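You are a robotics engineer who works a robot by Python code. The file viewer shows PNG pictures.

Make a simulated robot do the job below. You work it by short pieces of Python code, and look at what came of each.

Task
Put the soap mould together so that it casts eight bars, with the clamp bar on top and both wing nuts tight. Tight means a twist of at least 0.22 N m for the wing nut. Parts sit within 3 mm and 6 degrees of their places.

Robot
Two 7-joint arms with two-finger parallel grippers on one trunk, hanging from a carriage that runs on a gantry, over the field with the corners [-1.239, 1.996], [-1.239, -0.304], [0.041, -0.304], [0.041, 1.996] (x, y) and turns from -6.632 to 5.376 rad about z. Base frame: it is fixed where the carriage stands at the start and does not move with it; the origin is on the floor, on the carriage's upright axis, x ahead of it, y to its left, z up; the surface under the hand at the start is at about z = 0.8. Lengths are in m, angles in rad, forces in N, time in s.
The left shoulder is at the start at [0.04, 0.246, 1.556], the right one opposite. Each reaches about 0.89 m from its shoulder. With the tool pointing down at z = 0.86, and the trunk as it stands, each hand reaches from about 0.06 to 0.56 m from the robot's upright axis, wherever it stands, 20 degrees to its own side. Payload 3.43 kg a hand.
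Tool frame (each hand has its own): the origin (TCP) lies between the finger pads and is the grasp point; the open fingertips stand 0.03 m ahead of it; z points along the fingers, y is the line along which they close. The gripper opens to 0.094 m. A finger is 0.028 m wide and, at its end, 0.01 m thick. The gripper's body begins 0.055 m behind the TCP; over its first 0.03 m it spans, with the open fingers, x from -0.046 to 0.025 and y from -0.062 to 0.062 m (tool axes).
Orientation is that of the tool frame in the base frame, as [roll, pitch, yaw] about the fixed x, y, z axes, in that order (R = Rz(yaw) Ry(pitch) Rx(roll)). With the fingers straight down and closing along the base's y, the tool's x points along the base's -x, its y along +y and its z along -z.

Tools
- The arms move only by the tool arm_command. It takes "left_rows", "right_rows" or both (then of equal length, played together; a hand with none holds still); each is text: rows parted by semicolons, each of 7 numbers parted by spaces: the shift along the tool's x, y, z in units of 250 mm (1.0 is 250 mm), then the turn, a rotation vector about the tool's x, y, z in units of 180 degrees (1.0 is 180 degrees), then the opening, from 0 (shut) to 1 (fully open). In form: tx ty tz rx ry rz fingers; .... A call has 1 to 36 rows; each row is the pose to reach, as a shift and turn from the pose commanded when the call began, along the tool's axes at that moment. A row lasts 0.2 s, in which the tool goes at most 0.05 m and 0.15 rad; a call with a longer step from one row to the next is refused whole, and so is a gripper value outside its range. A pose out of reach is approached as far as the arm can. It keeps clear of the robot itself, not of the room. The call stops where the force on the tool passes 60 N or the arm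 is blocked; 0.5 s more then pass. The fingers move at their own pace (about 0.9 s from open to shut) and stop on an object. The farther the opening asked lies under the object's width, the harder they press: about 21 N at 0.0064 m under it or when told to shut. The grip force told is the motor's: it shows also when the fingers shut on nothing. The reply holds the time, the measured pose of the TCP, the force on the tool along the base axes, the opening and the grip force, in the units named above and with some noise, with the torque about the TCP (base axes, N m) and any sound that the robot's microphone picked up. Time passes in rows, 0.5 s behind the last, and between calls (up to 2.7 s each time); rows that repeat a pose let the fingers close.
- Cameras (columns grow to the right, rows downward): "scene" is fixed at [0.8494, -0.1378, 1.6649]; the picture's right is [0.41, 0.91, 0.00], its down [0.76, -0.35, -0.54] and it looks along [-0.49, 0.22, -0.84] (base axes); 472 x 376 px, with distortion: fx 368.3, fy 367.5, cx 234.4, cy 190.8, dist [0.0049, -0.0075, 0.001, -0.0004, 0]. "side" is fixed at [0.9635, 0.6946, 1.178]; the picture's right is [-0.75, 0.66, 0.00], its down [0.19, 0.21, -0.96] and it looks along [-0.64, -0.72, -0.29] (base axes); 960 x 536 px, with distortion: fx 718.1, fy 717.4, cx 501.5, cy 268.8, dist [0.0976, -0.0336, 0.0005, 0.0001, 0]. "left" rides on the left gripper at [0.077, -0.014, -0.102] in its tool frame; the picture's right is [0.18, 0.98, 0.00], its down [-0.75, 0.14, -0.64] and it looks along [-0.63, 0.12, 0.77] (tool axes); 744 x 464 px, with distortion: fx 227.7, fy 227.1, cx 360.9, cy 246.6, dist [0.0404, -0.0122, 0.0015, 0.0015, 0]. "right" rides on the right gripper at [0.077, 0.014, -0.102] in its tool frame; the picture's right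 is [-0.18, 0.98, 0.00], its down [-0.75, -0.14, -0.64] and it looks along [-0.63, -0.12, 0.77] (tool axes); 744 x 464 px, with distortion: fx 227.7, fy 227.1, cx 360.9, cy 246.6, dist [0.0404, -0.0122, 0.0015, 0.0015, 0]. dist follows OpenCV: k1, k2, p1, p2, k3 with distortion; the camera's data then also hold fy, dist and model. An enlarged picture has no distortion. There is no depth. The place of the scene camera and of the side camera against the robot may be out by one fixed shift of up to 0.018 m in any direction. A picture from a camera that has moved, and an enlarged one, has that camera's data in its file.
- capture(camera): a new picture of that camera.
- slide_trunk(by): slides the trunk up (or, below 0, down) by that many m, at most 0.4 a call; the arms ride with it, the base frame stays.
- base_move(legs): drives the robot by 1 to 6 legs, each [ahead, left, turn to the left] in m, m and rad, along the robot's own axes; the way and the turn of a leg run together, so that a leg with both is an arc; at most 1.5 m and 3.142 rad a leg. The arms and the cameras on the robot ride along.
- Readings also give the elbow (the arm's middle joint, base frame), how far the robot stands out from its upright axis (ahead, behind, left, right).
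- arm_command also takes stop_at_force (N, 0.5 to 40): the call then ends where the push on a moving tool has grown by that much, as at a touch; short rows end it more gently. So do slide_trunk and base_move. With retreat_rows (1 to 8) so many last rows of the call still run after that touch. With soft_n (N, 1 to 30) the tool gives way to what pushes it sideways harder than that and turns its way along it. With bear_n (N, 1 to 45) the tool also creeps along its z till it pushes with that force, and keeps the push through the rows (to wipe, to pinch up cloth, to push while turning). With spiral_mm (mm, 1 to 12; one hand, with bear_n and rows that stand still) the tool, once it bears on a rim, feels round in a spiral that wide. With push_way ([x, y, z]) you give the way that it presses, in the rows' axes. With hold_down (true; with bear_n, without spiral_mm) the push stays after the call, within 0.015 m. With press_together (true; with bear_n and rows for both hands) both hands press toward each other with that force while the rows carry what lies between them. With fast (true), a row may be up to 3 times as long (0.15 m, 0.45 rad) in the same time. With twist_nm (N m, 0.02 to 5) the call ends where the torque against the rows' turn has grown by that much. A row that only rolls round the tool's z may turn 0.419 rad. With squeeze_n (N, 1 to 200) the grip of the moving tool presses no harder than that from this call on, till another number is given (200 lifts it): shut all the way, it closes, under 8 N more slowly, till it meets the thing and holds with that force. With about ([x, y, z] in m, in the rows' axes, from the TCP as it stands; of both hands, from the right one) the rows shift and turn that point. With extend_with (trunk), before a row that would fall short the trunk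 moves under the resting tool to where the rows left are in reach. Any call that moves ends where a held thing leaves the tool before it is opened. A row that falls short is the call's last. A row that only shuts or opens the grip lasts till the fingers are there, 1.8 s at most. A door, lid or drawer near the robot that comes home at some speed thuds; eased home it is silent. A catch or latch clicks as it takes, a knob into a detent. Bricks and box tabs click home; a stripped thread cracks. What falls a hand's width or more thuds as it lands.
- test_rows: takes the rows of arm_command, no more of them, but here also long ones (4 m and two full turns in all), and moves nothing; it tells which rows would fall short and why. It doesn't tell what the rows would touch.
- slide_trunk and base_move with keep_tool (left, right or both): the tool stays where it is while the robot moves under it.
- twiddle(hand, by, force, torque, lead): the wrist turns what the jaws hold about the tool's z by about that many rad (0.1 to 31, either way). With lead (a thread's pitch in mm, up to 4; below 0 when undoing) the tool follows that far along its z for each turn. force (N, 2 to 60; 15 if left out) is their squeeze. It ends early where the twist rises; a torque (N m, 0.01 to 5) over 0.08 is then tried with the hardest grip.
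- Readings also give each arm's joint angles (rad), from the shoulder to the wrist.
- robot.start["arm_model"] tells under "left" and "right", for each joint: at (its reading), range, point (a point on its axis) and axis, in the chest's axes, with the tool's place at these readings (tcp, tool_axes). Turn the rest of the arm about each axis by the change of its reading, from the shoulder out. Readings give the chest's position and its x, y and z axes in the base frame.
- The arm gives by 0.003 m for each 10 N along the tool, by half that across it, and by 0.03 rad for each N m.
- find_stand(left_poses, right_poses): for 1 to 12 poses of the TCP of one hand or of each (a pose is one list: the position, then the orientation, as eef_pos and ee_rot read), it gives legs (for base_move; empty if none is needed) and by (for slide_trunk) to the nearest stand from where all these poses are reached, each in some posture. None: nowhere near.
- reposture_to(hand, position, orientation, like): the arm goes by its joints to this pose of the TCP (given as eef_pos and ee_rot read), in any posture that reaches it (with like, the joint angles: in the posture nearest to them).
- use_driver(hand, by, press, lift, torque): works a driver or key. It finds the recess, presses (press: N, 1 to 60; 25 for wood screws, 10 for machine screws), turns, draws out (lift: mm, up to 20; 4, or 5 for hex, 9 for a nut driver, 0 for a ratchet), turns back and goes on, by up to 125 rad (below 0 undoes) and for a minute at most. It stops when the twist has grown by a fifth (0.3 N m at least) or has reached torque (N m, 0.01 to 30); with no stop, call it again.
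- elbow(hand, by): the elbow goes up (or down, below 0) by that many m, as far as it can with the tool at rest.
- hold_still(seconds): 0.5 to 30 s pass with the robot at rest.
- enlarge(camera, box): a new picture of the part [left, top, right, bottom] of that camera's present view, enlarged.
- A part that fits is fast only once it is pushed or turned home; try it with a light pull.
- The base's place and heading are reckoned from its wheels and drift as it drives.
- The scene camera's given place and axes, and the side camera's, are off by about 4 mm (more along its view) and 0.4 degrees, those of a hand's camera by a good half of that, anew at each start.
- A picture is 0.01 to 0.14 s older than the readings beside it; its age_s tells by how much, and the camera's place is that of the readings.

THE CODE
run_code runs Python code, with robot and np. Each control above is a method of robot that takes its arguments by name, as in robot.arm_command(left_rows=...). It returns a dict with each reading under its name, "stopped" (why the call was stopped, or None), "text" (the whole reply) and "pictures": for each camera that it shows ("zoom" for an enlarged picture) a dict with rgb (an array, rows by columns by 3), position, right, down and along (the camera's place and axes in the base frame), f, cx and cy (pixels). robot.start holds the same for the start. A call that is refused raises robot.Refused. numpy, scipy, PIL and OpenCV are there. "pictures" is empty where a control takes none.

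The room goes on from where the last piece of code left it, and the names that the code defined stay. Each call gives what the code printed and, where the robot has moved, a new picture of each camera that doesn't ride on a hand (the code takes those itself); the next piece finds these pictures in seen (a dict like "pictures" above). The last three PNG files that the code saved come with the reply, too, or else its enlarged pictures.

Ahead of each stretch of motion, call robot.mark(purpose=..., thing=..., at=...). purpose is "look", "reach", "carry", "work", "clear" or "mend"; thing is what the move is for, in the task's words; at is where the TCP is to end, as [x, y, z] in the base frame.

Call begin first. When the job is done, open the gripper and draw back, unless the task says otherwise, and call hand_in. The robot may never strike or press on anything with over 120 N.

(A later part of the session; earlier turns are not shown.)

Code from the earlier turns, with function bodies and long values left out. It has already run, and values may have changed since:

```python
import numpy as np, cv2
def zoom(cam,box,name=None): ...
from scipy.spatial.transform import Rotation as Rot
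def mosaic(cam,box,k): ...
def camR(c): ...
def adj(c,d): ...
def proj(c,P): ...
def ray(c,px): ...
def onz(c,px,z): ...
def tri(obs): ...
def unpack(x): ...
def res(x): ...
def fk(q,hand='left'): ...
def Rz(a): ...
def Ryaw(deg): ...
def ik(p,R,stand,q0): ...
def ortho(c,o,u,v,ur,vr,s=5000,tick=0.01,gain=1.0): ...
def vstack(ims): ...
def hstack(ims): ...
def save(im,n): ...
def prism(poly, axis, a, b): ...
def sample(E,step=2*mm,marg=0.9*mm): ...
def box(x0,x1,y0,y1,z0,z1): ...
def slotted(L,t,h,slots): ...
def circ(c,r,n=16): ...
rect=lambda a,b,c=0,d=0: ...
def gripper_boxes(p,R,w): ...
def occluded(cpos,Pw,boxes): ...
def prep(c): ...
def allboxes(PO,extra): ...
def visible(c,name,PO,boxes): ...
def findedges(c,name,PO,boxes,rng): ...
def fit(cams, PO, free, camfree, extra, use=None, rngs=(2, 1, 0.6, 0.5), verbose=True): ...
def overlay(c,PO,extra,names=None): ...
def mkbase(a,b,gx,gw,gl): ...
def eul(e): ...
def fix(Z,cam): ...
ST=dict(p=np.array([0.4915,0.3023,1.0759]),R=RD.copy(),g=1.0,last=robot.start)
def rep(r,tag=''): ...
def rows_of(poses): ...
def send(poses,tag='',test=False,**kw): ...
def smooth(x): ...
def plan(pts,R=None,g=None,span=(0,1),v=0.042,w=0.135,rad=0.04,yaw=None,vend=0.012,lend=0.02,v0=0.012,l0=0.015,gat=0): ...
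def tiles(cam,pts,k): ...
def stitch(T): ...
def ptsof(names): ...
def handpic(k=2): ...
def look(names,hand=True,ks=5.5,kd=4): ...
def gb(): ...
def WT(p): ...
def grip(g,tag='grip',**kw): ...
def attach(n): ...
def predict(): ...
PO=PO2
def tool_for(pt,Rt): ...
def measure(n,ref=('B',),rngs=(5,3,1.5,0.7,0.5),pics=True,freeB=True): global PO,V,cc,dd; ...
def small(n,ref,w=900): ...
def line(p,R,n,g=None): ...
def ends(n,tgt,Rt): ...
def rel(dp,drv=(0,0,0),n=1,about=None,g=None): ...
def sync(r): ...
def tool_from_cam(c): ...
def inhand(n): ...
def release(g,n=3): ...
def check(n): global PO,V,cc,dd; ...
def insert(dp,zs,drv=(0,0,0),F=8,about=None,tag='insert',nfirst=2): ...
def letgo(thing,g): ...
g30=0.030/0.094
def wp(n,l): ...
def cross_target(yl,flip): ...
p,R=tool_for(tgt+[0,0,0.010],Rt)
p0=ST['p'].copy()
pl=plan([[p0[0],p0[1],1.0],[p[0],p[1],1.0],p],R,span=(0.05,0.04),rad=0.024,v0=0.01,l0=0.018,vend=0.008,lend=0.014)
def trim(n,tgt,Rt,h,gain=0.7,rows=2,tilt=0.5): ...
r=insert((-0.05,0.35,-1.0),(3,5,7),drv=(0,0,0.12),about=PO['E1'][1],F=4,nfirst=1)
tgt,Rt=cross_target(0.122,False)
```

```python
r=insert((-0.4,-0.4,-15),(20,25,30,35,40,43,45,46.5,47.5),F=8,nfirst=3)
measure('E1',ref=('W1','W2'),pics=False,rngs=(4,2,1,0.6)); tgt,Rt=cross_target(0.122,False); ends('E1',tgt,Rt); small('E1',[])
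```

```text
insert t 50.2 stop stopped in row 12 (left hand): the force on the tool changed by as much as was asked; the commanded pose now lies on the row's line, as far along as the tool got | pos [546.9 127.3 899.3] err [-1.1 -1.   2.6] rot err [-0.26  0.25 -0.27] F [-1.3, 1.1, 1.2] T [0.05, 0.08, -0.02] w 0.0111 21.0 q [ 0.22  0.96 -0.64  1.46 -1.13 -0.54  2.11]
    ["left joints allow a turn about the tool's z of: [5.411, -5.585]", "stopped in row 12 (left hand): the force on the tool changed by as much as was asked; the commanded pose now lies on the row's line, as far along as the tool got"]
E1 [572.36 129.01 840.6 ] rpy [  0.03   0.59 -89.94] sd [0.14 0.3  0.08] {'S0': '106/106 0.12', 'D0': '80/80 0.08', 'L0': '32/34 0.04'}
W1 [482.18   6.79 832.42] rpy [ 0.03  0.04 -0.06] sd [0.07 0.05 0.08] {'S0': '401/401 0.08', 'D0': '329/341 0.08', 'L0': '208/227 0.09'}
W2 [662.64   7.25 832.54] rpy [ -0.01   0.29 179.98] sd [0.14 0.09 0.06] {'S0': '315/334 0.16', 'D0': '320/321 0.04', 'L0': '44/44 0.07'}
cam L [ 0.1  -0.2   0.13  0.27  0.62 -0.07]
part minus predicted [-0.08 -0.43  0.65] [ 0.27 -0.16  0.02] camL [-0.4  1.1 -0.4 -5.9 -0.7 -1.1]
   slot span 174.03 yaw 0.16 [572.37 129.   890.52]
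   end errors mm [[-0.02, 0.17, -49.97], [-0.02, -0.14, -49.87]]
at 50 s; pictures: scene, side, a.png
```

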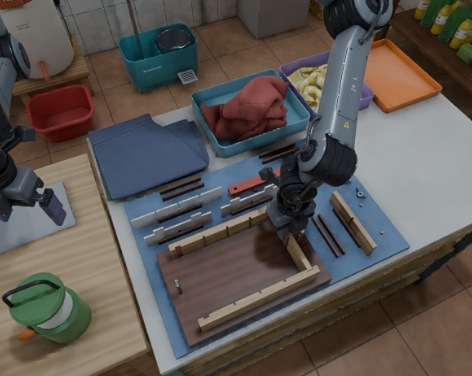

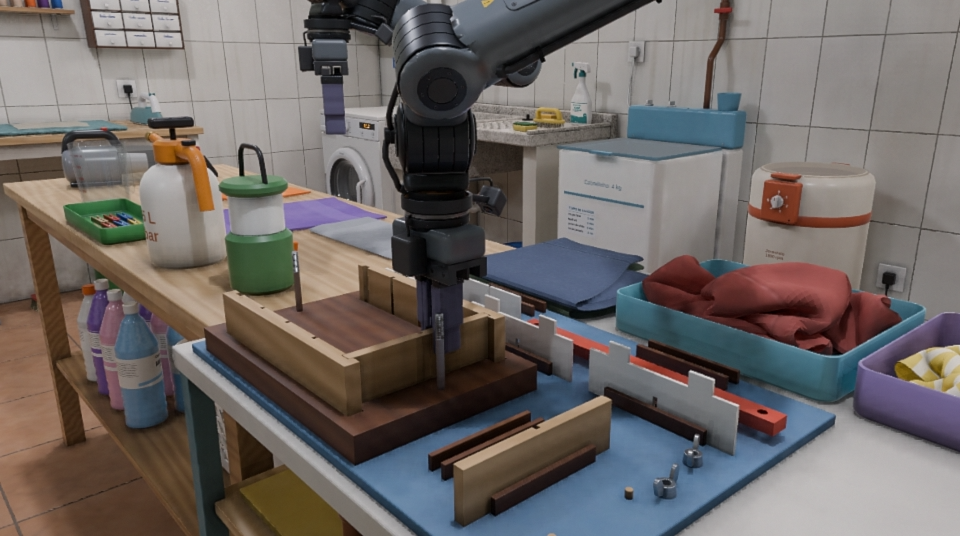

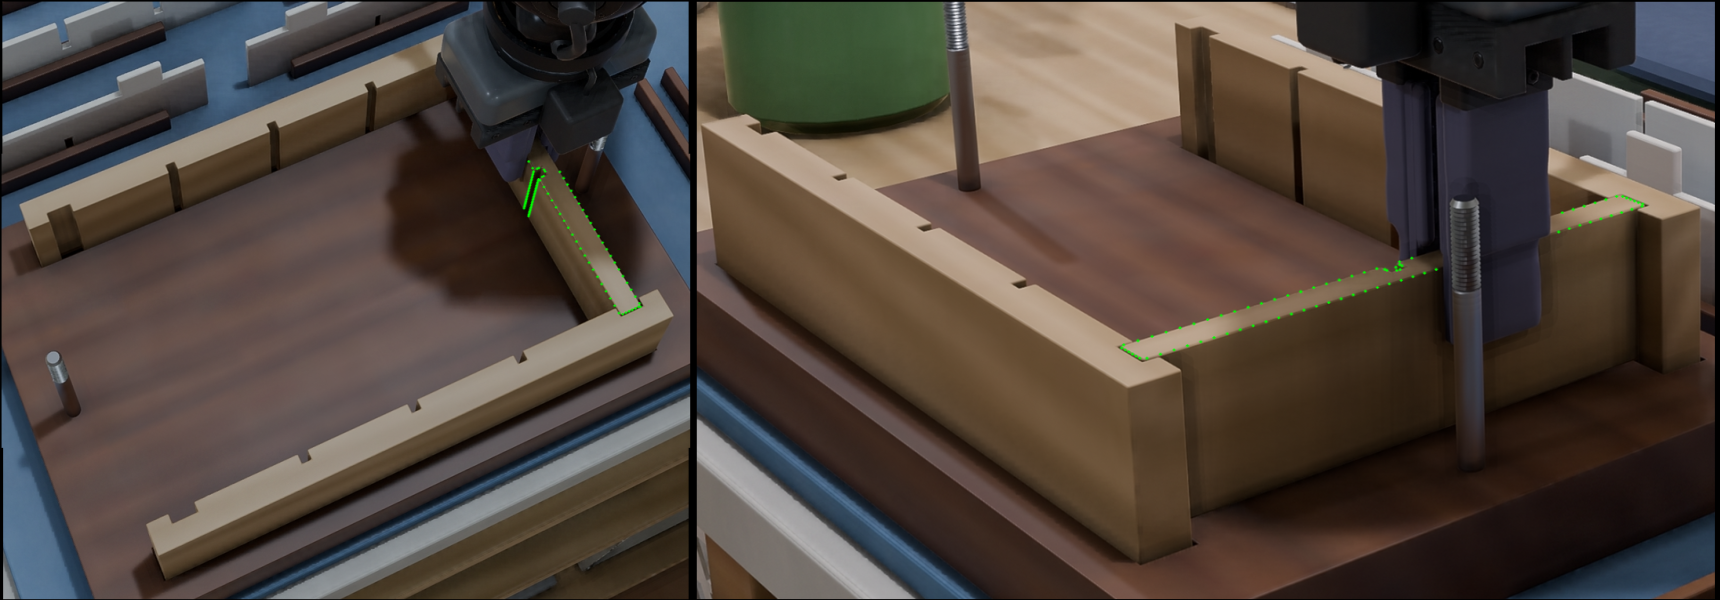

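```python
g26=0.026/0.094
letgo('end wall of the soap mould',g26)
pw=PO['E2'][1]+[0.026,-0.001,0.05+0.008]; p0=ST['p'].copy()
robot.mark(purpose='reach',thing='second end wall of the soap mould',at=pw.tolist())
pl=plan([[p0[0],p0[1],0.975],[pw[0],pw[1],0.965],pw],Ryaw(0),g30,span=(0.035,0.05),rad=0.025,gat=0.07)
r=send(pl,'reach E2')
pt,Rtool=check('E2')
```

```text
open t 51.3 stop None | pos [546.9 127.3 899.2] err [-1.1 -1.   0.3] rot err [-0.26  0.25 -0.27] F [0.2, -1.0, -0.4] T [0.0, -0.01, -0.02] w 0.0261 0.1 q [ 0.22  0.96 -0.64  1.46 -1.13 -0.54  2.11]
    ["left joints allow a turn about the tool's z of: [5.411, -5.585]"]
reach E2 t 54.4 stop None | pos [603.9 305.4 869.3] err [-1.9 -0.9  0.8] rot err [-0.09 -0.    0.09] F [-0.2, -0.8, -0.3] T [-0.02, 0.0, 0.0] w 0.0304 0.0 q [ 0.22  1.03 -0.61  0.95 -0.99 -0.23  1.62]
    ["left joints allow a turn about the tool's z of: [5.411, -5.76]"]
E2 [579.83 307.17 810.43] rpy [  0.05   0.02 -89.97] sd [0.09 0.15 0.09] {'S0': '130/131 0.11', 'D0': '146/147 0.12', 'L0': '119/119 0.09'}
cam L [-0.45  0.41  1.03 -1.72 -3.2  -0.74]
   tool by camera [603.9 306.1 869.9] minus cmd [-1.8 -0.2  1.4] [-0.19 -0.15 -0.01] | part top in tool [24.17  1.13  9.39] normal in tool [-0.0007 -1.      0.0038] up [-0.0017 -0.0038 -1.    ]
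at 54 s; pictures: scene, side, a.png
```

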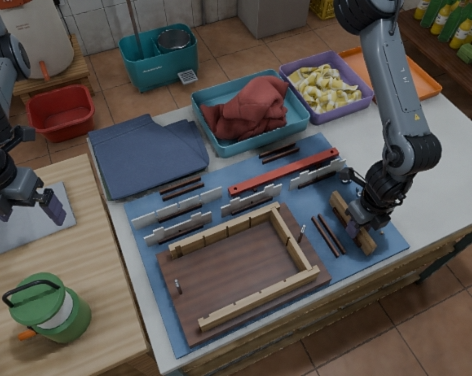

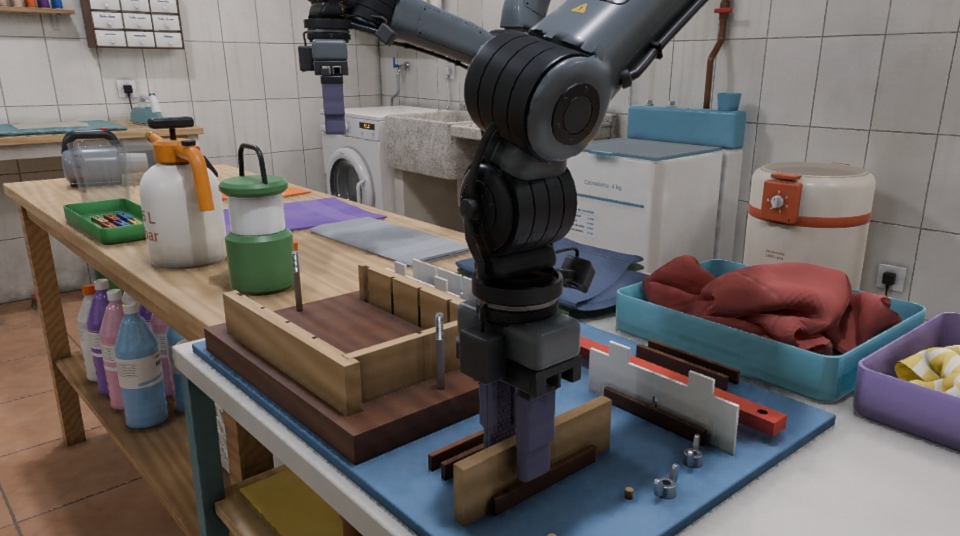

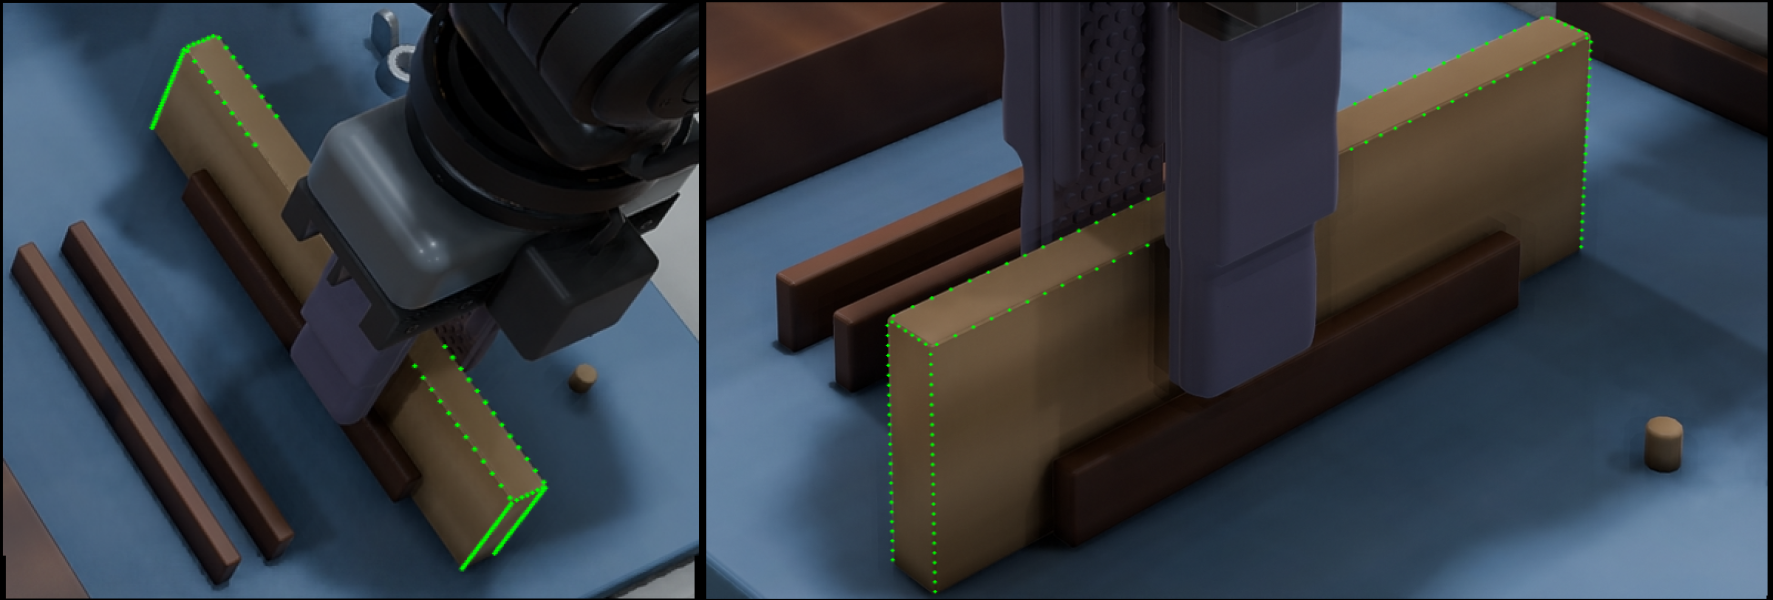

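```python
r=send(rel((0,0.6,0),g=0),'grip'); assert 0.009<r['left_grip_width']<0.0135
attach('E2')
tgt,Rt=cross_target(-0.122,True)
p,R=tool_for(tgt+[0,0,0.010],Rt); p0=ST['p'].copy()
pl=plan([[p0[0],p0[1],1.002],[p[0],p[1],1.002],p],R,span=(0.035,0.06),rad=0.035,v0=0.01,l0=0.018,vend=0.008,lend=0.014,yaw=-180,w=0.14)
t=robot.test_rows(left_rows=rows_of(pl))['text']; print(len(pl),t)
if 'every row is in reach' in t:
    robot.mark(purpose='carry',thing='second end wall of the soap mould',at=(p-[0,0,0.06]).tolist())
    r=send(pl,'carry'); assert r['stopped'] is None
    measure('E2',ref=('W1','W2'),pics=False); tgt,Rt=cross_target(-0.122,True); ends('E2',tgt,Rt); small('E2',[])
```

```text
grip t 55.1 stop None | pos [604.6 305.7 869.2] err [-1.2 -1.2  0.7] rot err [-0.09  0.11  0.09] F [0.0, 0.1, 0.4] T [-0.01, 0.04, -0.02] w 0.0114 21.6 q [ 0.22  1.03 -0.61  0.95 -0.98 -0.23  1.61]
    ["left joints allow a turn about the tool's z of: [5.411, -5.76]"]
   slot span 174.22 yaw 0.16 [ 572.2  -115.    890.42]
30 every row is in reach
carry t 61.5 stop None | pos [ 546.  -114.6  957.9] err [-0.2  0.2 -0.5] rot err [ 0.07 -0.01 -0.02] F [-0.9, -0.1, -0.2] T [0.03, 0.0, -0.03] w 0.0114 20.9 q [ 1.06  0.6  -1.55  1.37 -1.21 -0.35 -0.36]
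    ["left joints allow a turn about the tool's z of: [3.142, -3.491]"]
E2 [ 571.68 -113.67  900.32] rpy [ 0.01 -0.2  90.35] sd [0.08 0.1  0.08] {'S0': '148/148 0.12', 'D0': '255/256 0.13', 'L0': '130/131 0.09'}
W1 [482.1    6.74 832.39] rpy [ 0.02  0.06 -0.03] sd [0.1  0.05 0.06] {'S0': '281/283 0.09', 'D0': '510/520 0.07', 'L0': '368/369 0.06'}
W2 [662.64   7.17 832.54] rpy [   0.01    0.27 -180.  ] sd [0.1  0.1  0.06] {'S0': '311/331 0.16', 'D0': '321/322 0.04', 'L0': '42/52 0.03'}
cam L [-0.05 -0.01  0.08 -0.1  -0.29  0.13]
part minus predicted [-0.52  1.33 -0.1 ] [0.2  0.01 0.19] camL [ 1.8 -1.1 -0.5  7.7  0.8 -0.4]
   slot span 174.28 yaw 0.15 [ 572.23 -115.05  890.44]
   end errors mm [[-0.56, 1.68, 9.87], [-0.55, 1.07, 9.9]]
at 61 s; pictures: scene, side, a.png
```

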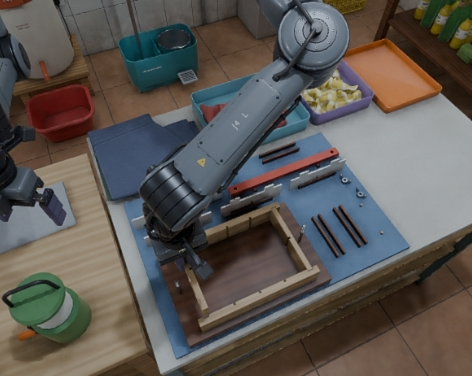

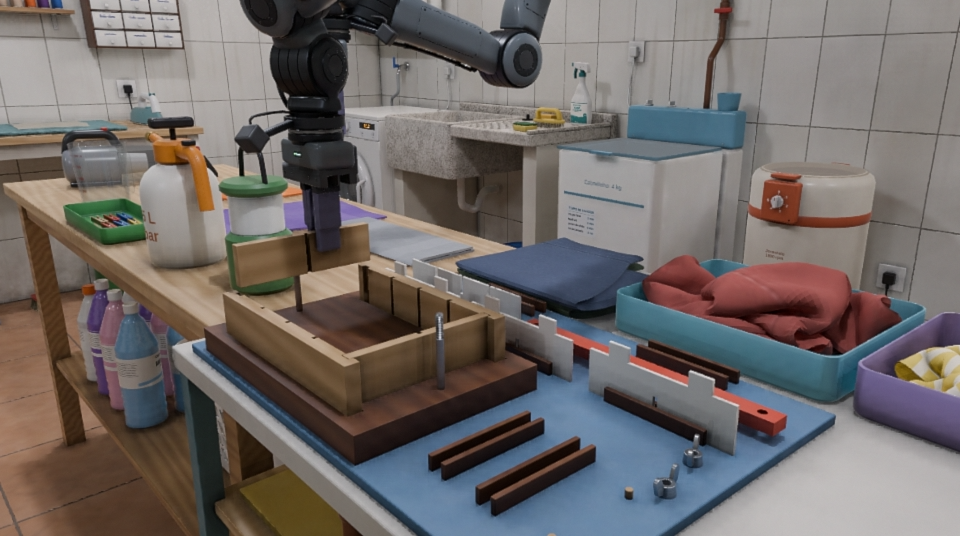

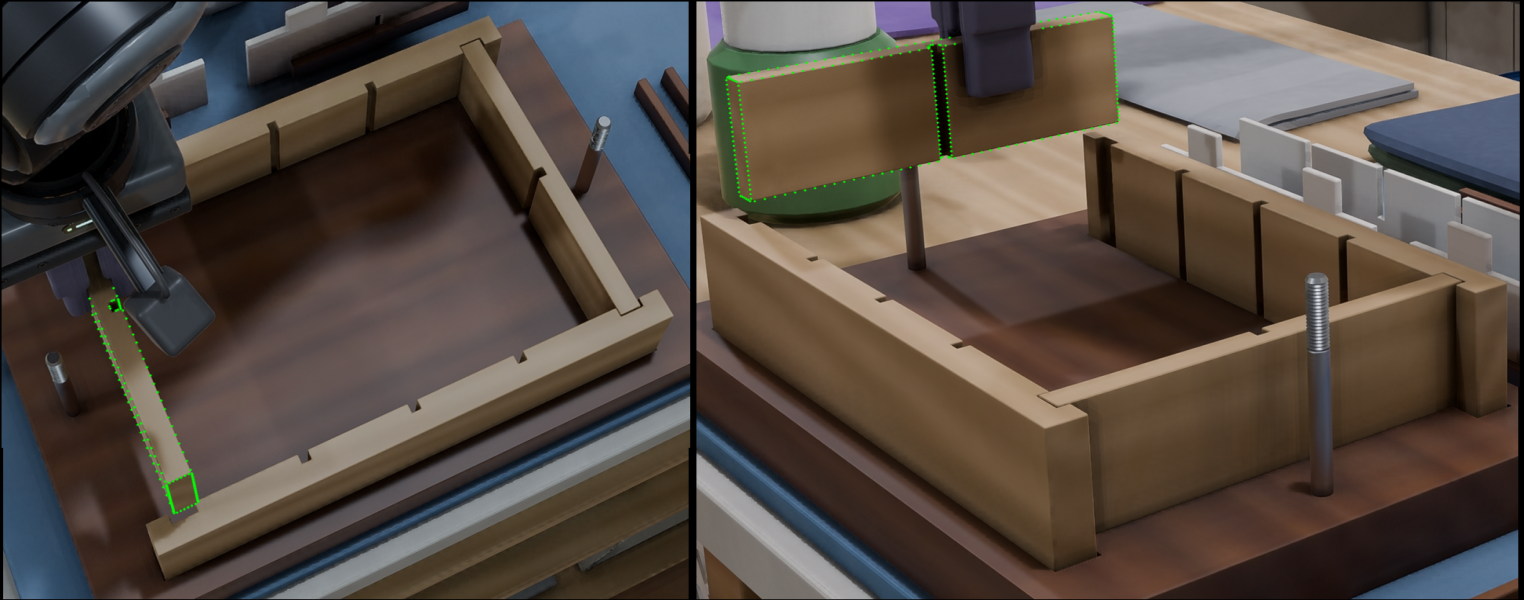

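```python
r=trim('E2',tgt,Rt,1.6,gain=0.8,tilt=0)
measure('E2',ref=('W1','W2'),pics=False,rngs=(3,2,1,0.6)); tgt,Rt=cross_target(-0.122,True); ends('E2',tgt,Rt); small('E2',[])
```

```text
trim [ 0.44 -1.1  -8.28] [-0.   -0.   -0.16]
trim t 62.1 stop None | pos [ 545.4 -117.1  950.6] err [-1.3 -1.3  0.4] rot err [0.07 0.05 0.14] F [-0.3, 0.2, -0.7] T [-0.01, 0.02, 0.03] w 0.0114 20.7 q [ 1.05  0.59 -1.56  1.34 -1.19 -0.35 -0.37]
    ["left joints allow a turn about the tool's z of: [3.142, -3.665]"]
E2 [ 571.7  -116.09  892.28] rpy [ 0.04 -0.22 90.33] sd [0.08 0.1  0.08] {'S0': '147/147 0.12', 'D0': '254/255 0.14', 'L0': '123/123 0.09'}
W1 [482.12   6.72 832.37] rpy [ 0.02  0.04 -0.03] sd [0.1  0.05 0.07] {'S0': '281/283 0.09', 'D0': '487/498 0.06', 'L0': '372/372 0.05'}
W2 [662.81   7.08 832.51] rpy [   0.02    0.47 -179.98] sd [0.12 0.09 0.06] {'S0': '320/333 0.16', 'D0': '316/317 0.03', 'L0': '33/45 0.14'}
cam L [-0.   -0.02  0.02  0.04 -0.14  0.08]
part minus predicted [-0.42 -1.31  0.25] [0.02 0.03 0.14] camL [ 2.2 -1.3 -1.2  8.3  2.1 -0.8]
   slot span 174.30 yaw 0.13 [ 572.24 -115.1   890.42]
   end errors mm [[-0.53, -0.69, 1.8], [-0.53, -1.29, 1.92]]
at 62 s; pictures: scene, side, a.png
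```

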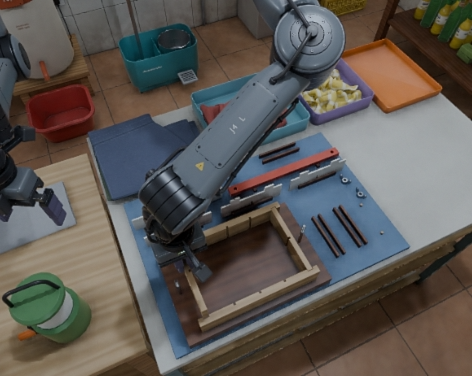

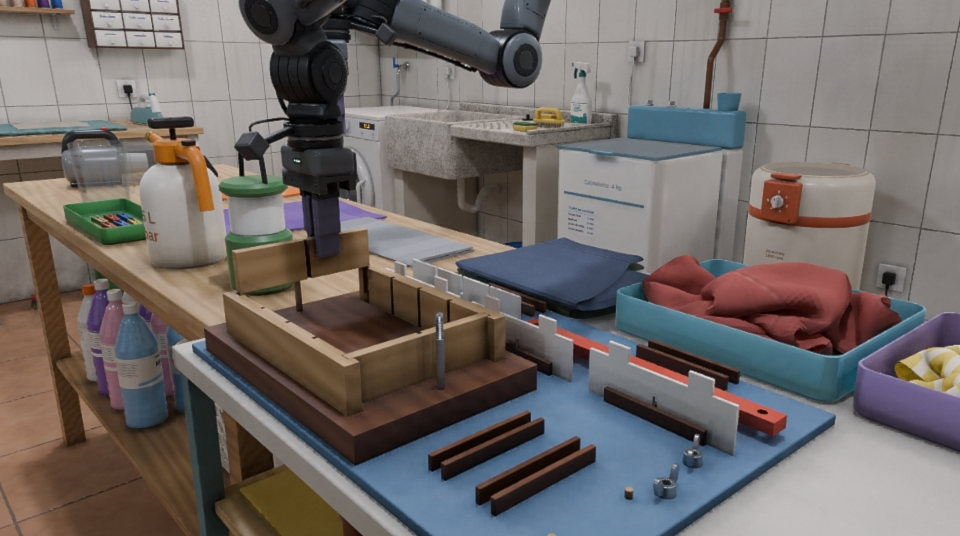

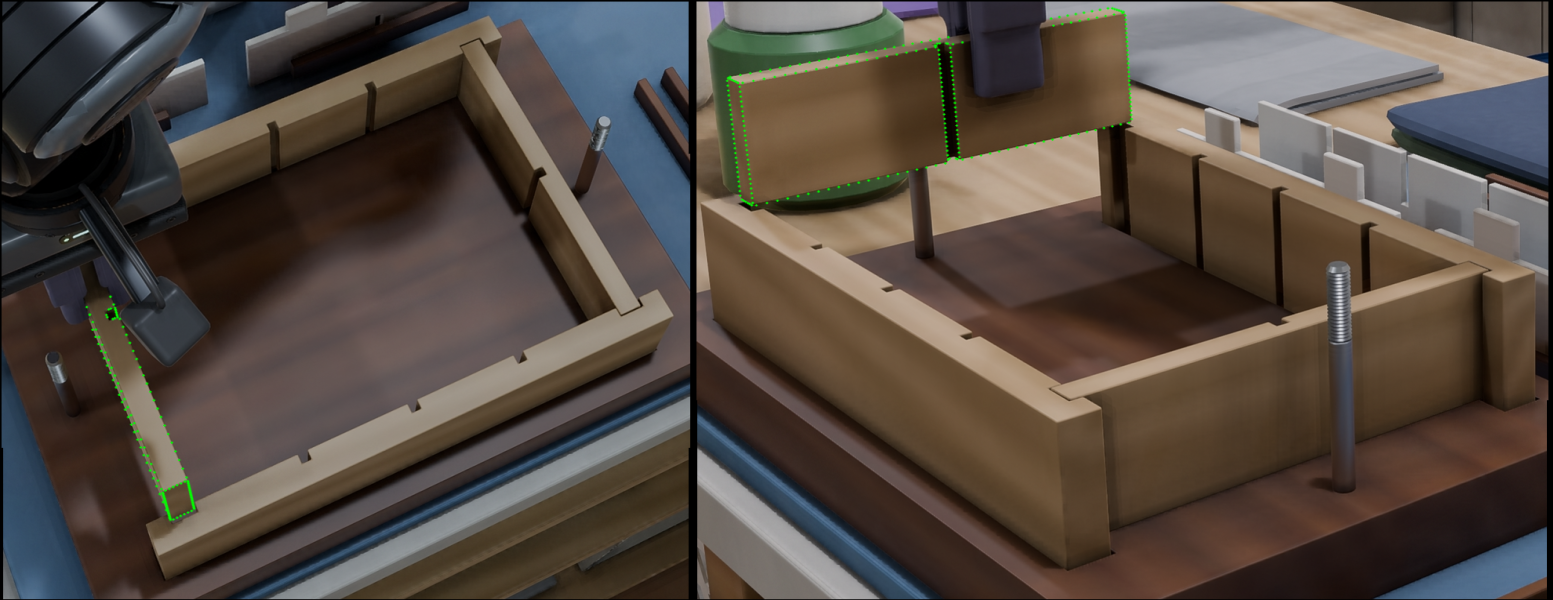

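```python
r=insert((0.35,0.6,-1.0),(2.2,3.5,5),drv=(0,0,-0.12),about=PO['E2'][1],F=3,nfirst=1)
measure('E2',ref=('W1','W2'),pics=False,rngs=(4,2,1,0.6)); tgt,Rt=cross_target(-0.122,True); ends('E2',tgt,Rt); small('E2',[])
```

```text
insert t 63.4 stop None | pos [ 546.1 -115.3  946.3] err [-0.9 -0.1  1.1] rot err [-0.05  0.05 -0.02] F [-0.3, -1.0, -0.5] T [0.0, 0.02, -0.05] w 0.0114 20.8 q [ 1.05  0.59 -1.56  1.33 -1.18 -0.35 -0.39]
    ["left joints allow a turn about the tool's z of: [2.967, -3.665]"]
E2 [ 573.26 -114.64  887.99] rpy [ 0.13 -0.13 90.01] sd [0.08 0.1  0.08] {'S0': '140/140 0.12', 'D0': '242/243 0.10', 'L0': '124/125 0.10'}
W1 [482.07   7.17 832.37] rpy [ 0.01  0.07 -0.02] sd [0.09 0.05 0.07] {'S0': '283/284 0.09', 'D0': '480/489 0.06', 'L0': '370/371 0.06'}
W2 [662.79   7.11 832.55] rpy [   0.      0.08 -179.99] sd [0.11 0.1  0.06] {'S0': '295/322 0.15', 'D0': '307/309 0.03', 'L0': '42/58 0.10'}
cam L [ 0.24  0.24  0.03 -0.71  1.08 -0.32]
part minus predicted [1.2  0.85 0.71] [-0.09  0.09 -0.2 ] camL [ 3.6 -0.6 -1.1  5.   0.9 -1.3]
   slot span 174.62 yaw -0.02 [ 572.41 -114.86  890.45]
   end errors mm [[0.84, 0.26, -2.65], [0.84, 0.18, -2.26]]
at 63 s; pictures: scene, side, a.png
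```

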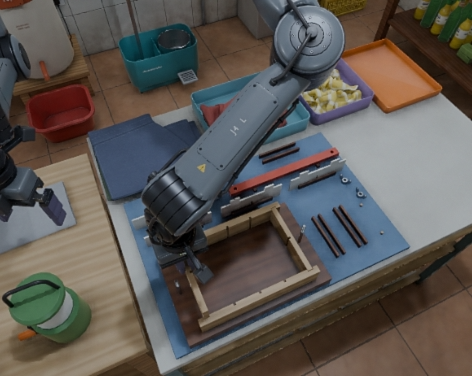

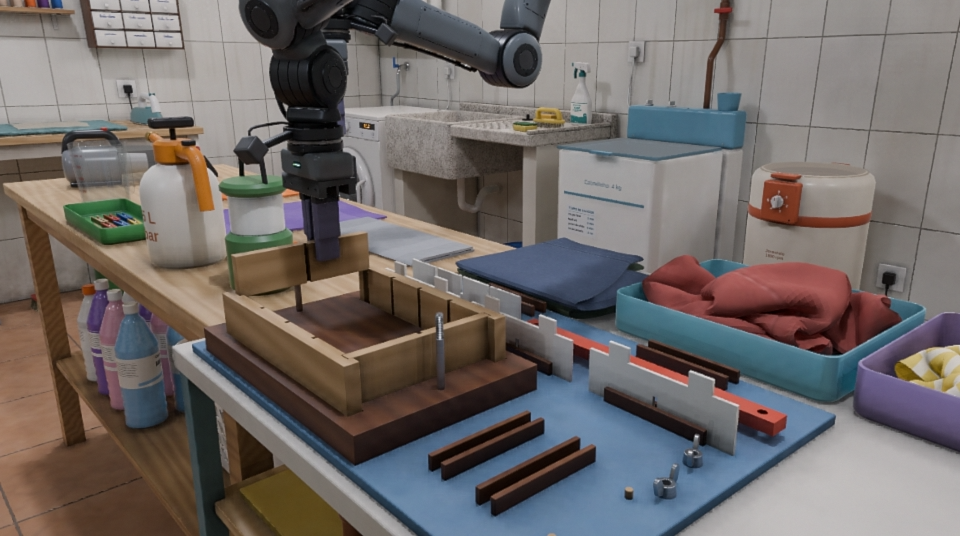

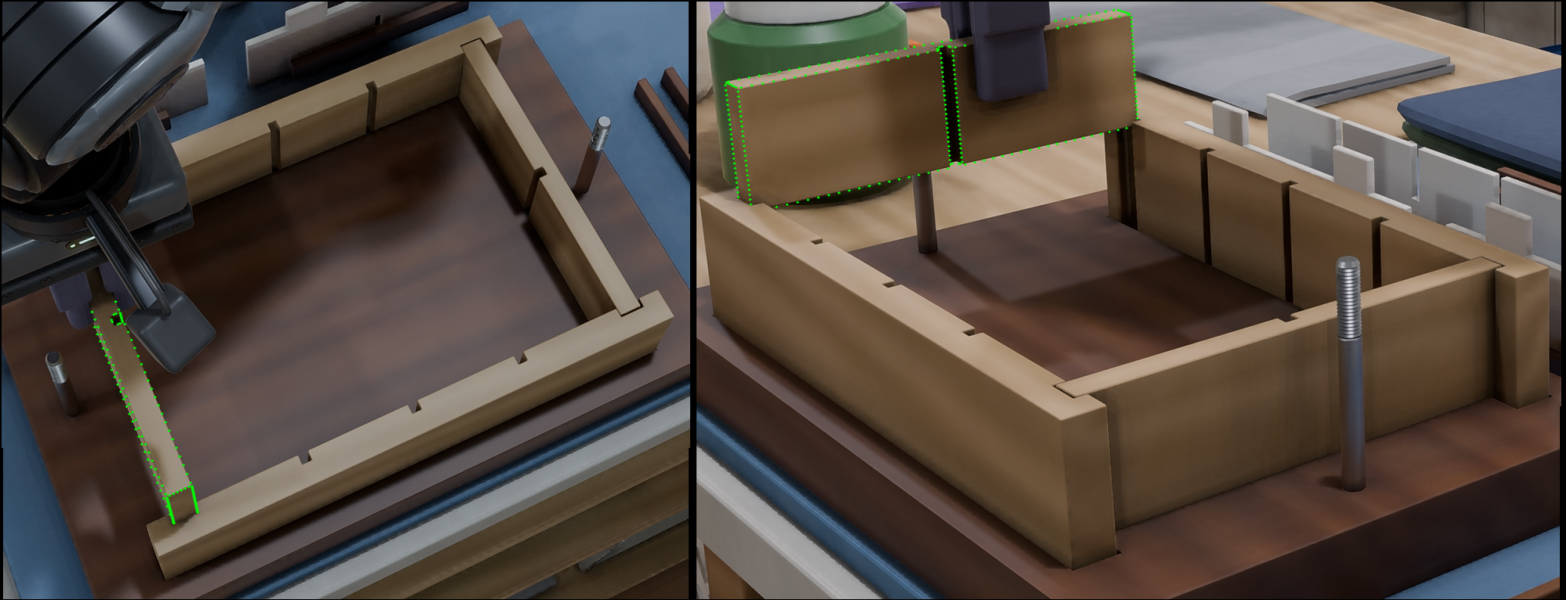

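```python
r=insert((-0.6,-0.1,-15),(20,25,30,35,40,44,46.5,48.5,50),F=8,nfirst=3)
measure('E2',ref=('W1','W2'),pics=False,rngs=(4,2,1,0.6)); tgt,Rt=cross_target(-0.122,True); ends('E2',tgt,Rt); small('E2',[])
```

```text
insert t 66.6 stop stopped in row 12 (left hand): the force on the tool changed by as much as was asked; the commanded pose now lies on the row's line, as far along as the tool got | pos [ 546.1 -116.4  898.6] err [-0.3 -1.1  3.4] rot err [ 0.07 -0.06 -0.08] F [-0.3, 0.2, 0.7] T [0.01, -0.04, -0.01] w 0.0114 21.0 q [ 0.99  0.52 -1.59  1.19 -1.07 -0.34 -0.48]
    ["left joints allow a turn about the tool's z of: [2.967, -6.283]", "stopped in row 12 (left hand): the force on the tool changed by as much as was asked; the commanded pose now lies on the row's line, as far along as the tool got"]
E2 [ 572.99 -115.    840.55] rpy [ 0.06 -0.06 89.72] sd [0.11 0.21 0.09] {'S0': '64/65 0.08', 'D0': '129/130 0.09', 'L0': '102/102 0.12'}
W1 [482.1    7.57 832.42] rpy [-0.    0.06 -0.03] sd [0.11 0.06 0.07] {'S0': '269/270 0.08', 'D0': '456/471 0.06', 'L0': '153/153 0.07'}
W2 [662.42   7.12 832.53] rpy [ -0.01   0.08 179.98] sd [0.14 0.1  0.06] {'S0': '308/333 0.16', 'D0': '319/319 0.04', 'L0': '27/31 0.02'}
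cam L [ 0.16  0.17  0.38 -0.19 -0.67 -0.01]
part minus predicted [ 0.33 -0.26  0.25] [-0.08 -0.07 -0.29] camL [ 2.9 -0.5 -1.5  6.3  2.  -1.6]
   slot span 174.18 yaw -0.15 [ 572.2  -114.66  890.46]
   end errors mm [[0.79, -0.52, -50.0], [0.79, -0.15, -49.83]]
at 67 s; pictures: scene, side, a.png
```

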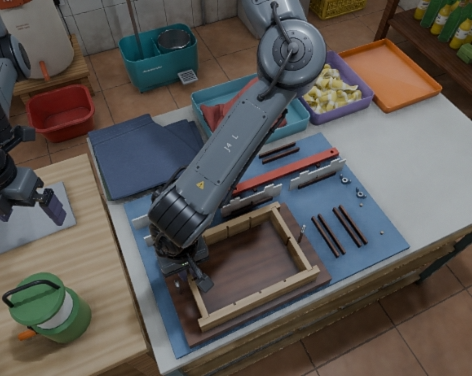

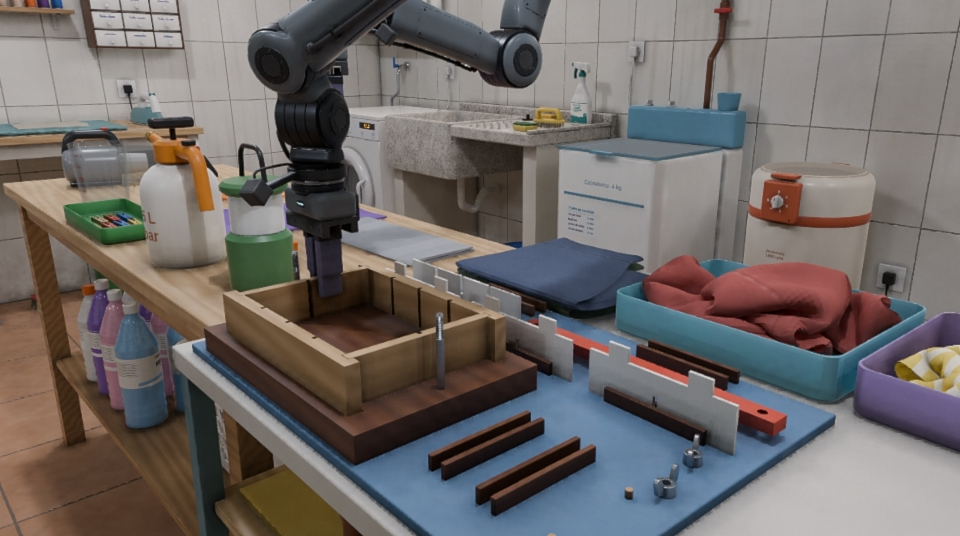

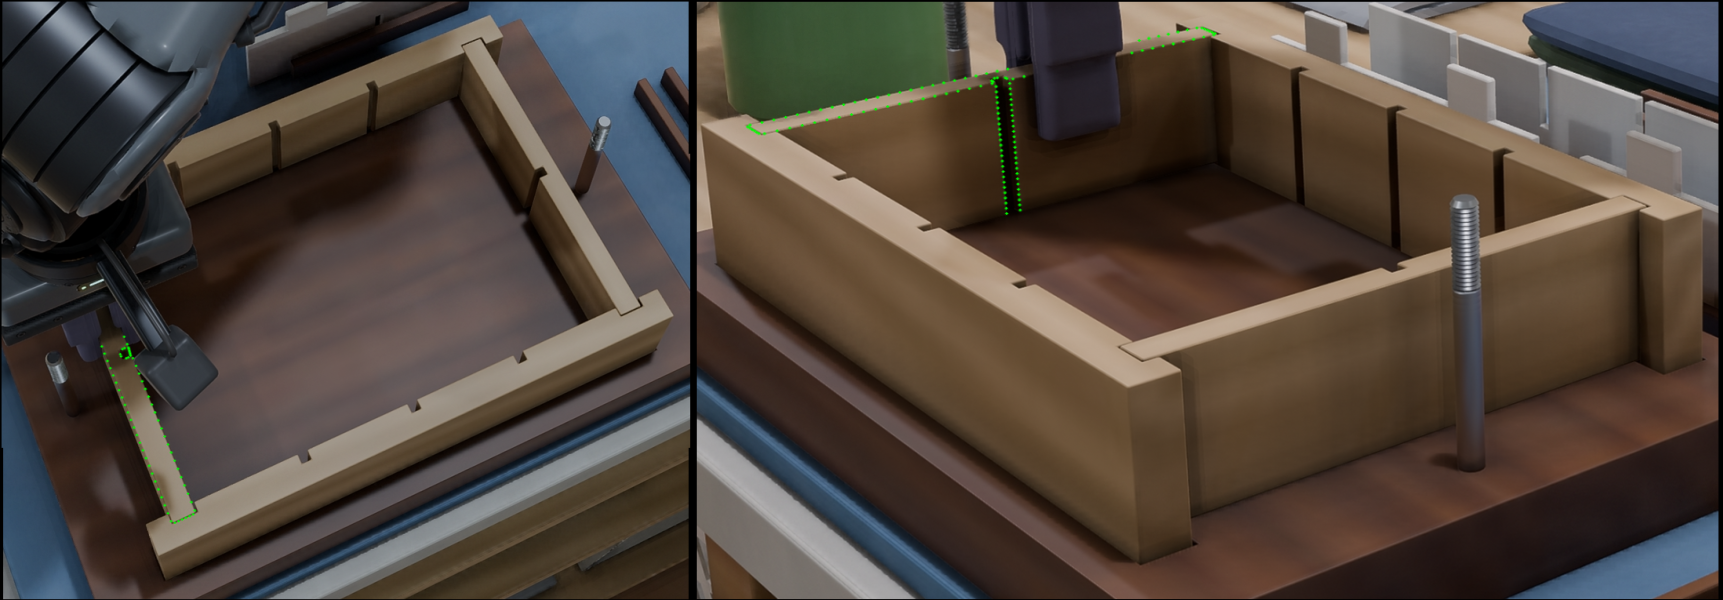

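```python
letgo('second end wall of the soap mould',g26)
g22=0.022/0.094
pw=PO['LD'][1]+[0.001,0,0.05+0.008]; p0=ST['p'].copy()
pl=plan([[p0[0],p0[1],0.965],[pw[0],pw[1],0.955],pw],Ryaw(-90),g22,span=(0.05,0.05),rad=0.03,gat=0.06,yaw=90)
robot.mark(purpose='reach',thing='long divider of the soap mould',at=pw.tolist())
r=send(pl,'reach LD')
pt,Rtool=check('LD')
```

```text
open t 67.4 stop None | pos [ 546.  -116.3  898.5] err [-0.4 -1.   1. ] rot err [ 0.07 -0.06 -0.08] F [0.4, -0.1, 0.2] T [0.06, -0.02, 0.0] w 0.0262 0.1 q [ 0.99  0.52 -1.59  1.19 -1.07 -0.34 -0.48]
    ["left joints allow a turn about the tool's z of: [2.967, -6.283]"]
reach LD t 71.5 stop None | pos [359.8 -72.1 870.4] err [-0.9  0.7  2.1] rot err [ 0.06 -0.21 -0.22] F [0.5, 0.3, 0.3] T [-0.02, 0.05, -0.05] w 0.0224 0.0 q [ 0.7   0.65 -1.57  1.68 -1.02 -0.72  1.33]
    ["left joints allow a turn about the tool's z of: [4.887, -4.887]"]
LD [359.65 -72.84 810.39] rpy [ 0.04  0.18 -0.03] sd [0.21 0.08 0.07] {'S0': '294/294 0.05', 'D0': '263/265 0.09', 'L0': '145/164 0.06'}
cam L [ 1.86  1.96 -0.68 -1.66  7.23  0.04]
   tool by camera [360.5 -70.2 869.5] minus cmd [-0.2  2.6  1.2] [-0.04  0.2  -0.2 ] | part top in tool [-2.72 -0.68  9.12] normal in tool [ 0.003   1.     -0.0004] up [-0.0014 -0.0004 -1.    ]
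at 71 s; pictures: scene, side, a.png
```

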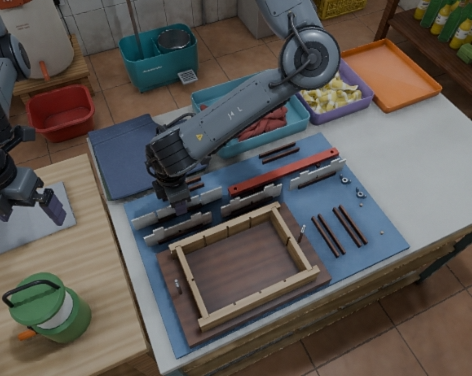

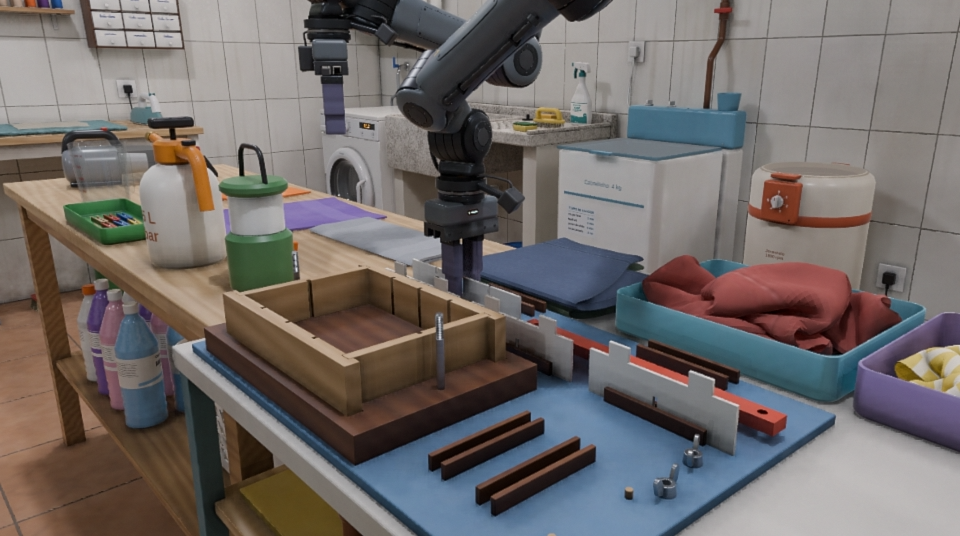

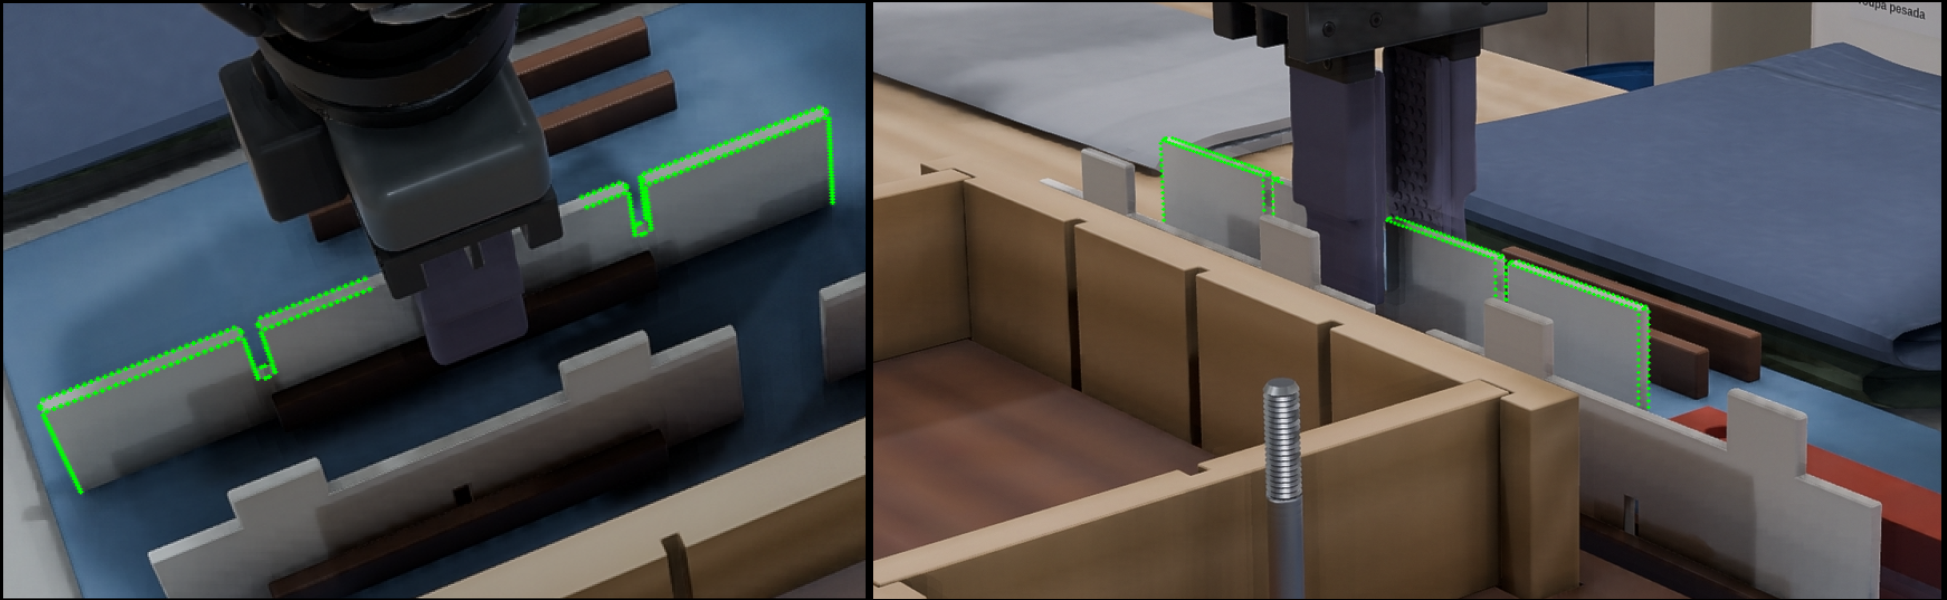

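```python
def long_target():
    a=wp('E2',(0.001,0,0.05)); b=wp('E1',(0.001,0,0.05)); dv=b-a
    yaw=np.arctan2(dv[1],dv[0])-np.pi/2; print('   slot span %.2f yaw %.2f'%(np.linalg.norm(dv)*1e3,np.degrees(yaw)),np.round((a+b)/2*1e3,2))
    return (a+b)/2,Rz(yaw)
r=send(rel((-0.3,0,0),g=0),'grip'); assert 0.002<r['left_grip_width']<0.0042
attach('LD')
tgt,Rt=long_target()
p,R=tool_for(tgt+[0,0,0.010],Rt); p0=ST['p'].copy()
pl=plan([[p0[0],p0[1],0.992],[p[0],p[1],0.992],p],R,span=(0.05,0.04),rad=0.03,v0=0.01,l0=0.018,vend=0.007,lend=0.016)
print([np.round(a[0],3).tolist() for a in pl])
robot.mark(purpose='carry',thing='long divider of the soap mould',at=(p-[0,0,0.06]).tolist())
r=send(pl,'carry'); assert r['stopped'] is None
measure('LD',ref=('E1','E2'),pics=False); tgt,Rt=long_target(); ends('LD',tgt,Rt); small('LD',[])
```

```text
grip t 72.2 stop None | pos [359.4 -72.  870.4] err [-1.   0.8  2.1] rot err [ 0.06 -0.21 -0.22] F [-1.4, -0.7, -0.3] T [-0.04, 0.02, 0.02] w 0.0035 21.4 q [ 0.7   0.65 -1.57  1.68 -1.02 -0.72  1.33]
    ["left joints allow a turn about the tool's z of: [4.887, -4.887]"]
   slot span 241.55 yaw 0.17 [572.69   6.72 890.57]
[[0.36, -0.073, 0.878], [0.36, -0.073, 0.888], [0.36, -0.073, 0.903], [0.36, -0.073, 0.929], [0.361, -0.073, 0.969], [0.388, -0.062, 0.992], [0.426, -0.048, 0.992], [0.465, -0.034, 0.992], [0.503, -0.019, 0.992], [0.539, -0.006, 0.992], [0.561, 0.002, 0.988], [0.57, 0.006, 0.979], [0.572, 0.006, 0.972], [0.573, 0.007, 0.965], [0.573, 0.007, 0.958]]
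carry t 75.6 stop None | pos [570.8   6.1 959.1] err [-2.4 -0.7  0.6] rot err [0.1  0.03 0.16] F [-0.2, 0.4, -0.3] T [0.03, 0.01, 0.01] w 0.0033 20.7 q [ 1.1   0.9  -1.68  1.52 -1.07 -0.26  1.09]
    ["left joints allow a turn about the tool's z of: [4.363, -2.094]"]
LD [572.6    5.7  900.15] rpy [0.05 0.2  0.29] sd [0.09 0.07 0.06] {'S0': '299/299 0.09', 'D0': '351/366 0.14', 'L0': '128/148 0.16'}
E1 [572.35 129.33 840.56] rpy [  0.03   0.55 -90.05] sd [0.13 0.16 0.07] {'S0': '103/103 0.09', 'D0': '94/94 0.08', 'L0': '26/29 0.01'}
E2 [ 572.97 -114.85  840.65] rpy [ 0.07 -0.06 89.72] sd [0.12 0.15 0.13] {'S0': '124/124 0.15', 'D0': '108/108 0.06'}
cam L [-0.    0.02  0.   -0.06  0.    0.04]
part minus predicted [-0.08 -1.03 -0.42] [0.05 0.2  0.12] camL [ 2.4  1.8  0.3 -0.4  5.5 -2. ]
   slot span 241.76 yaw 0.17 [572.68   6.98 890.6 ]
   end errors mm [[0.17, -1.28, 9.45], [-0.33, -1.28, 9.65]]
at 76 s; pictures: scene, side, a.png
```

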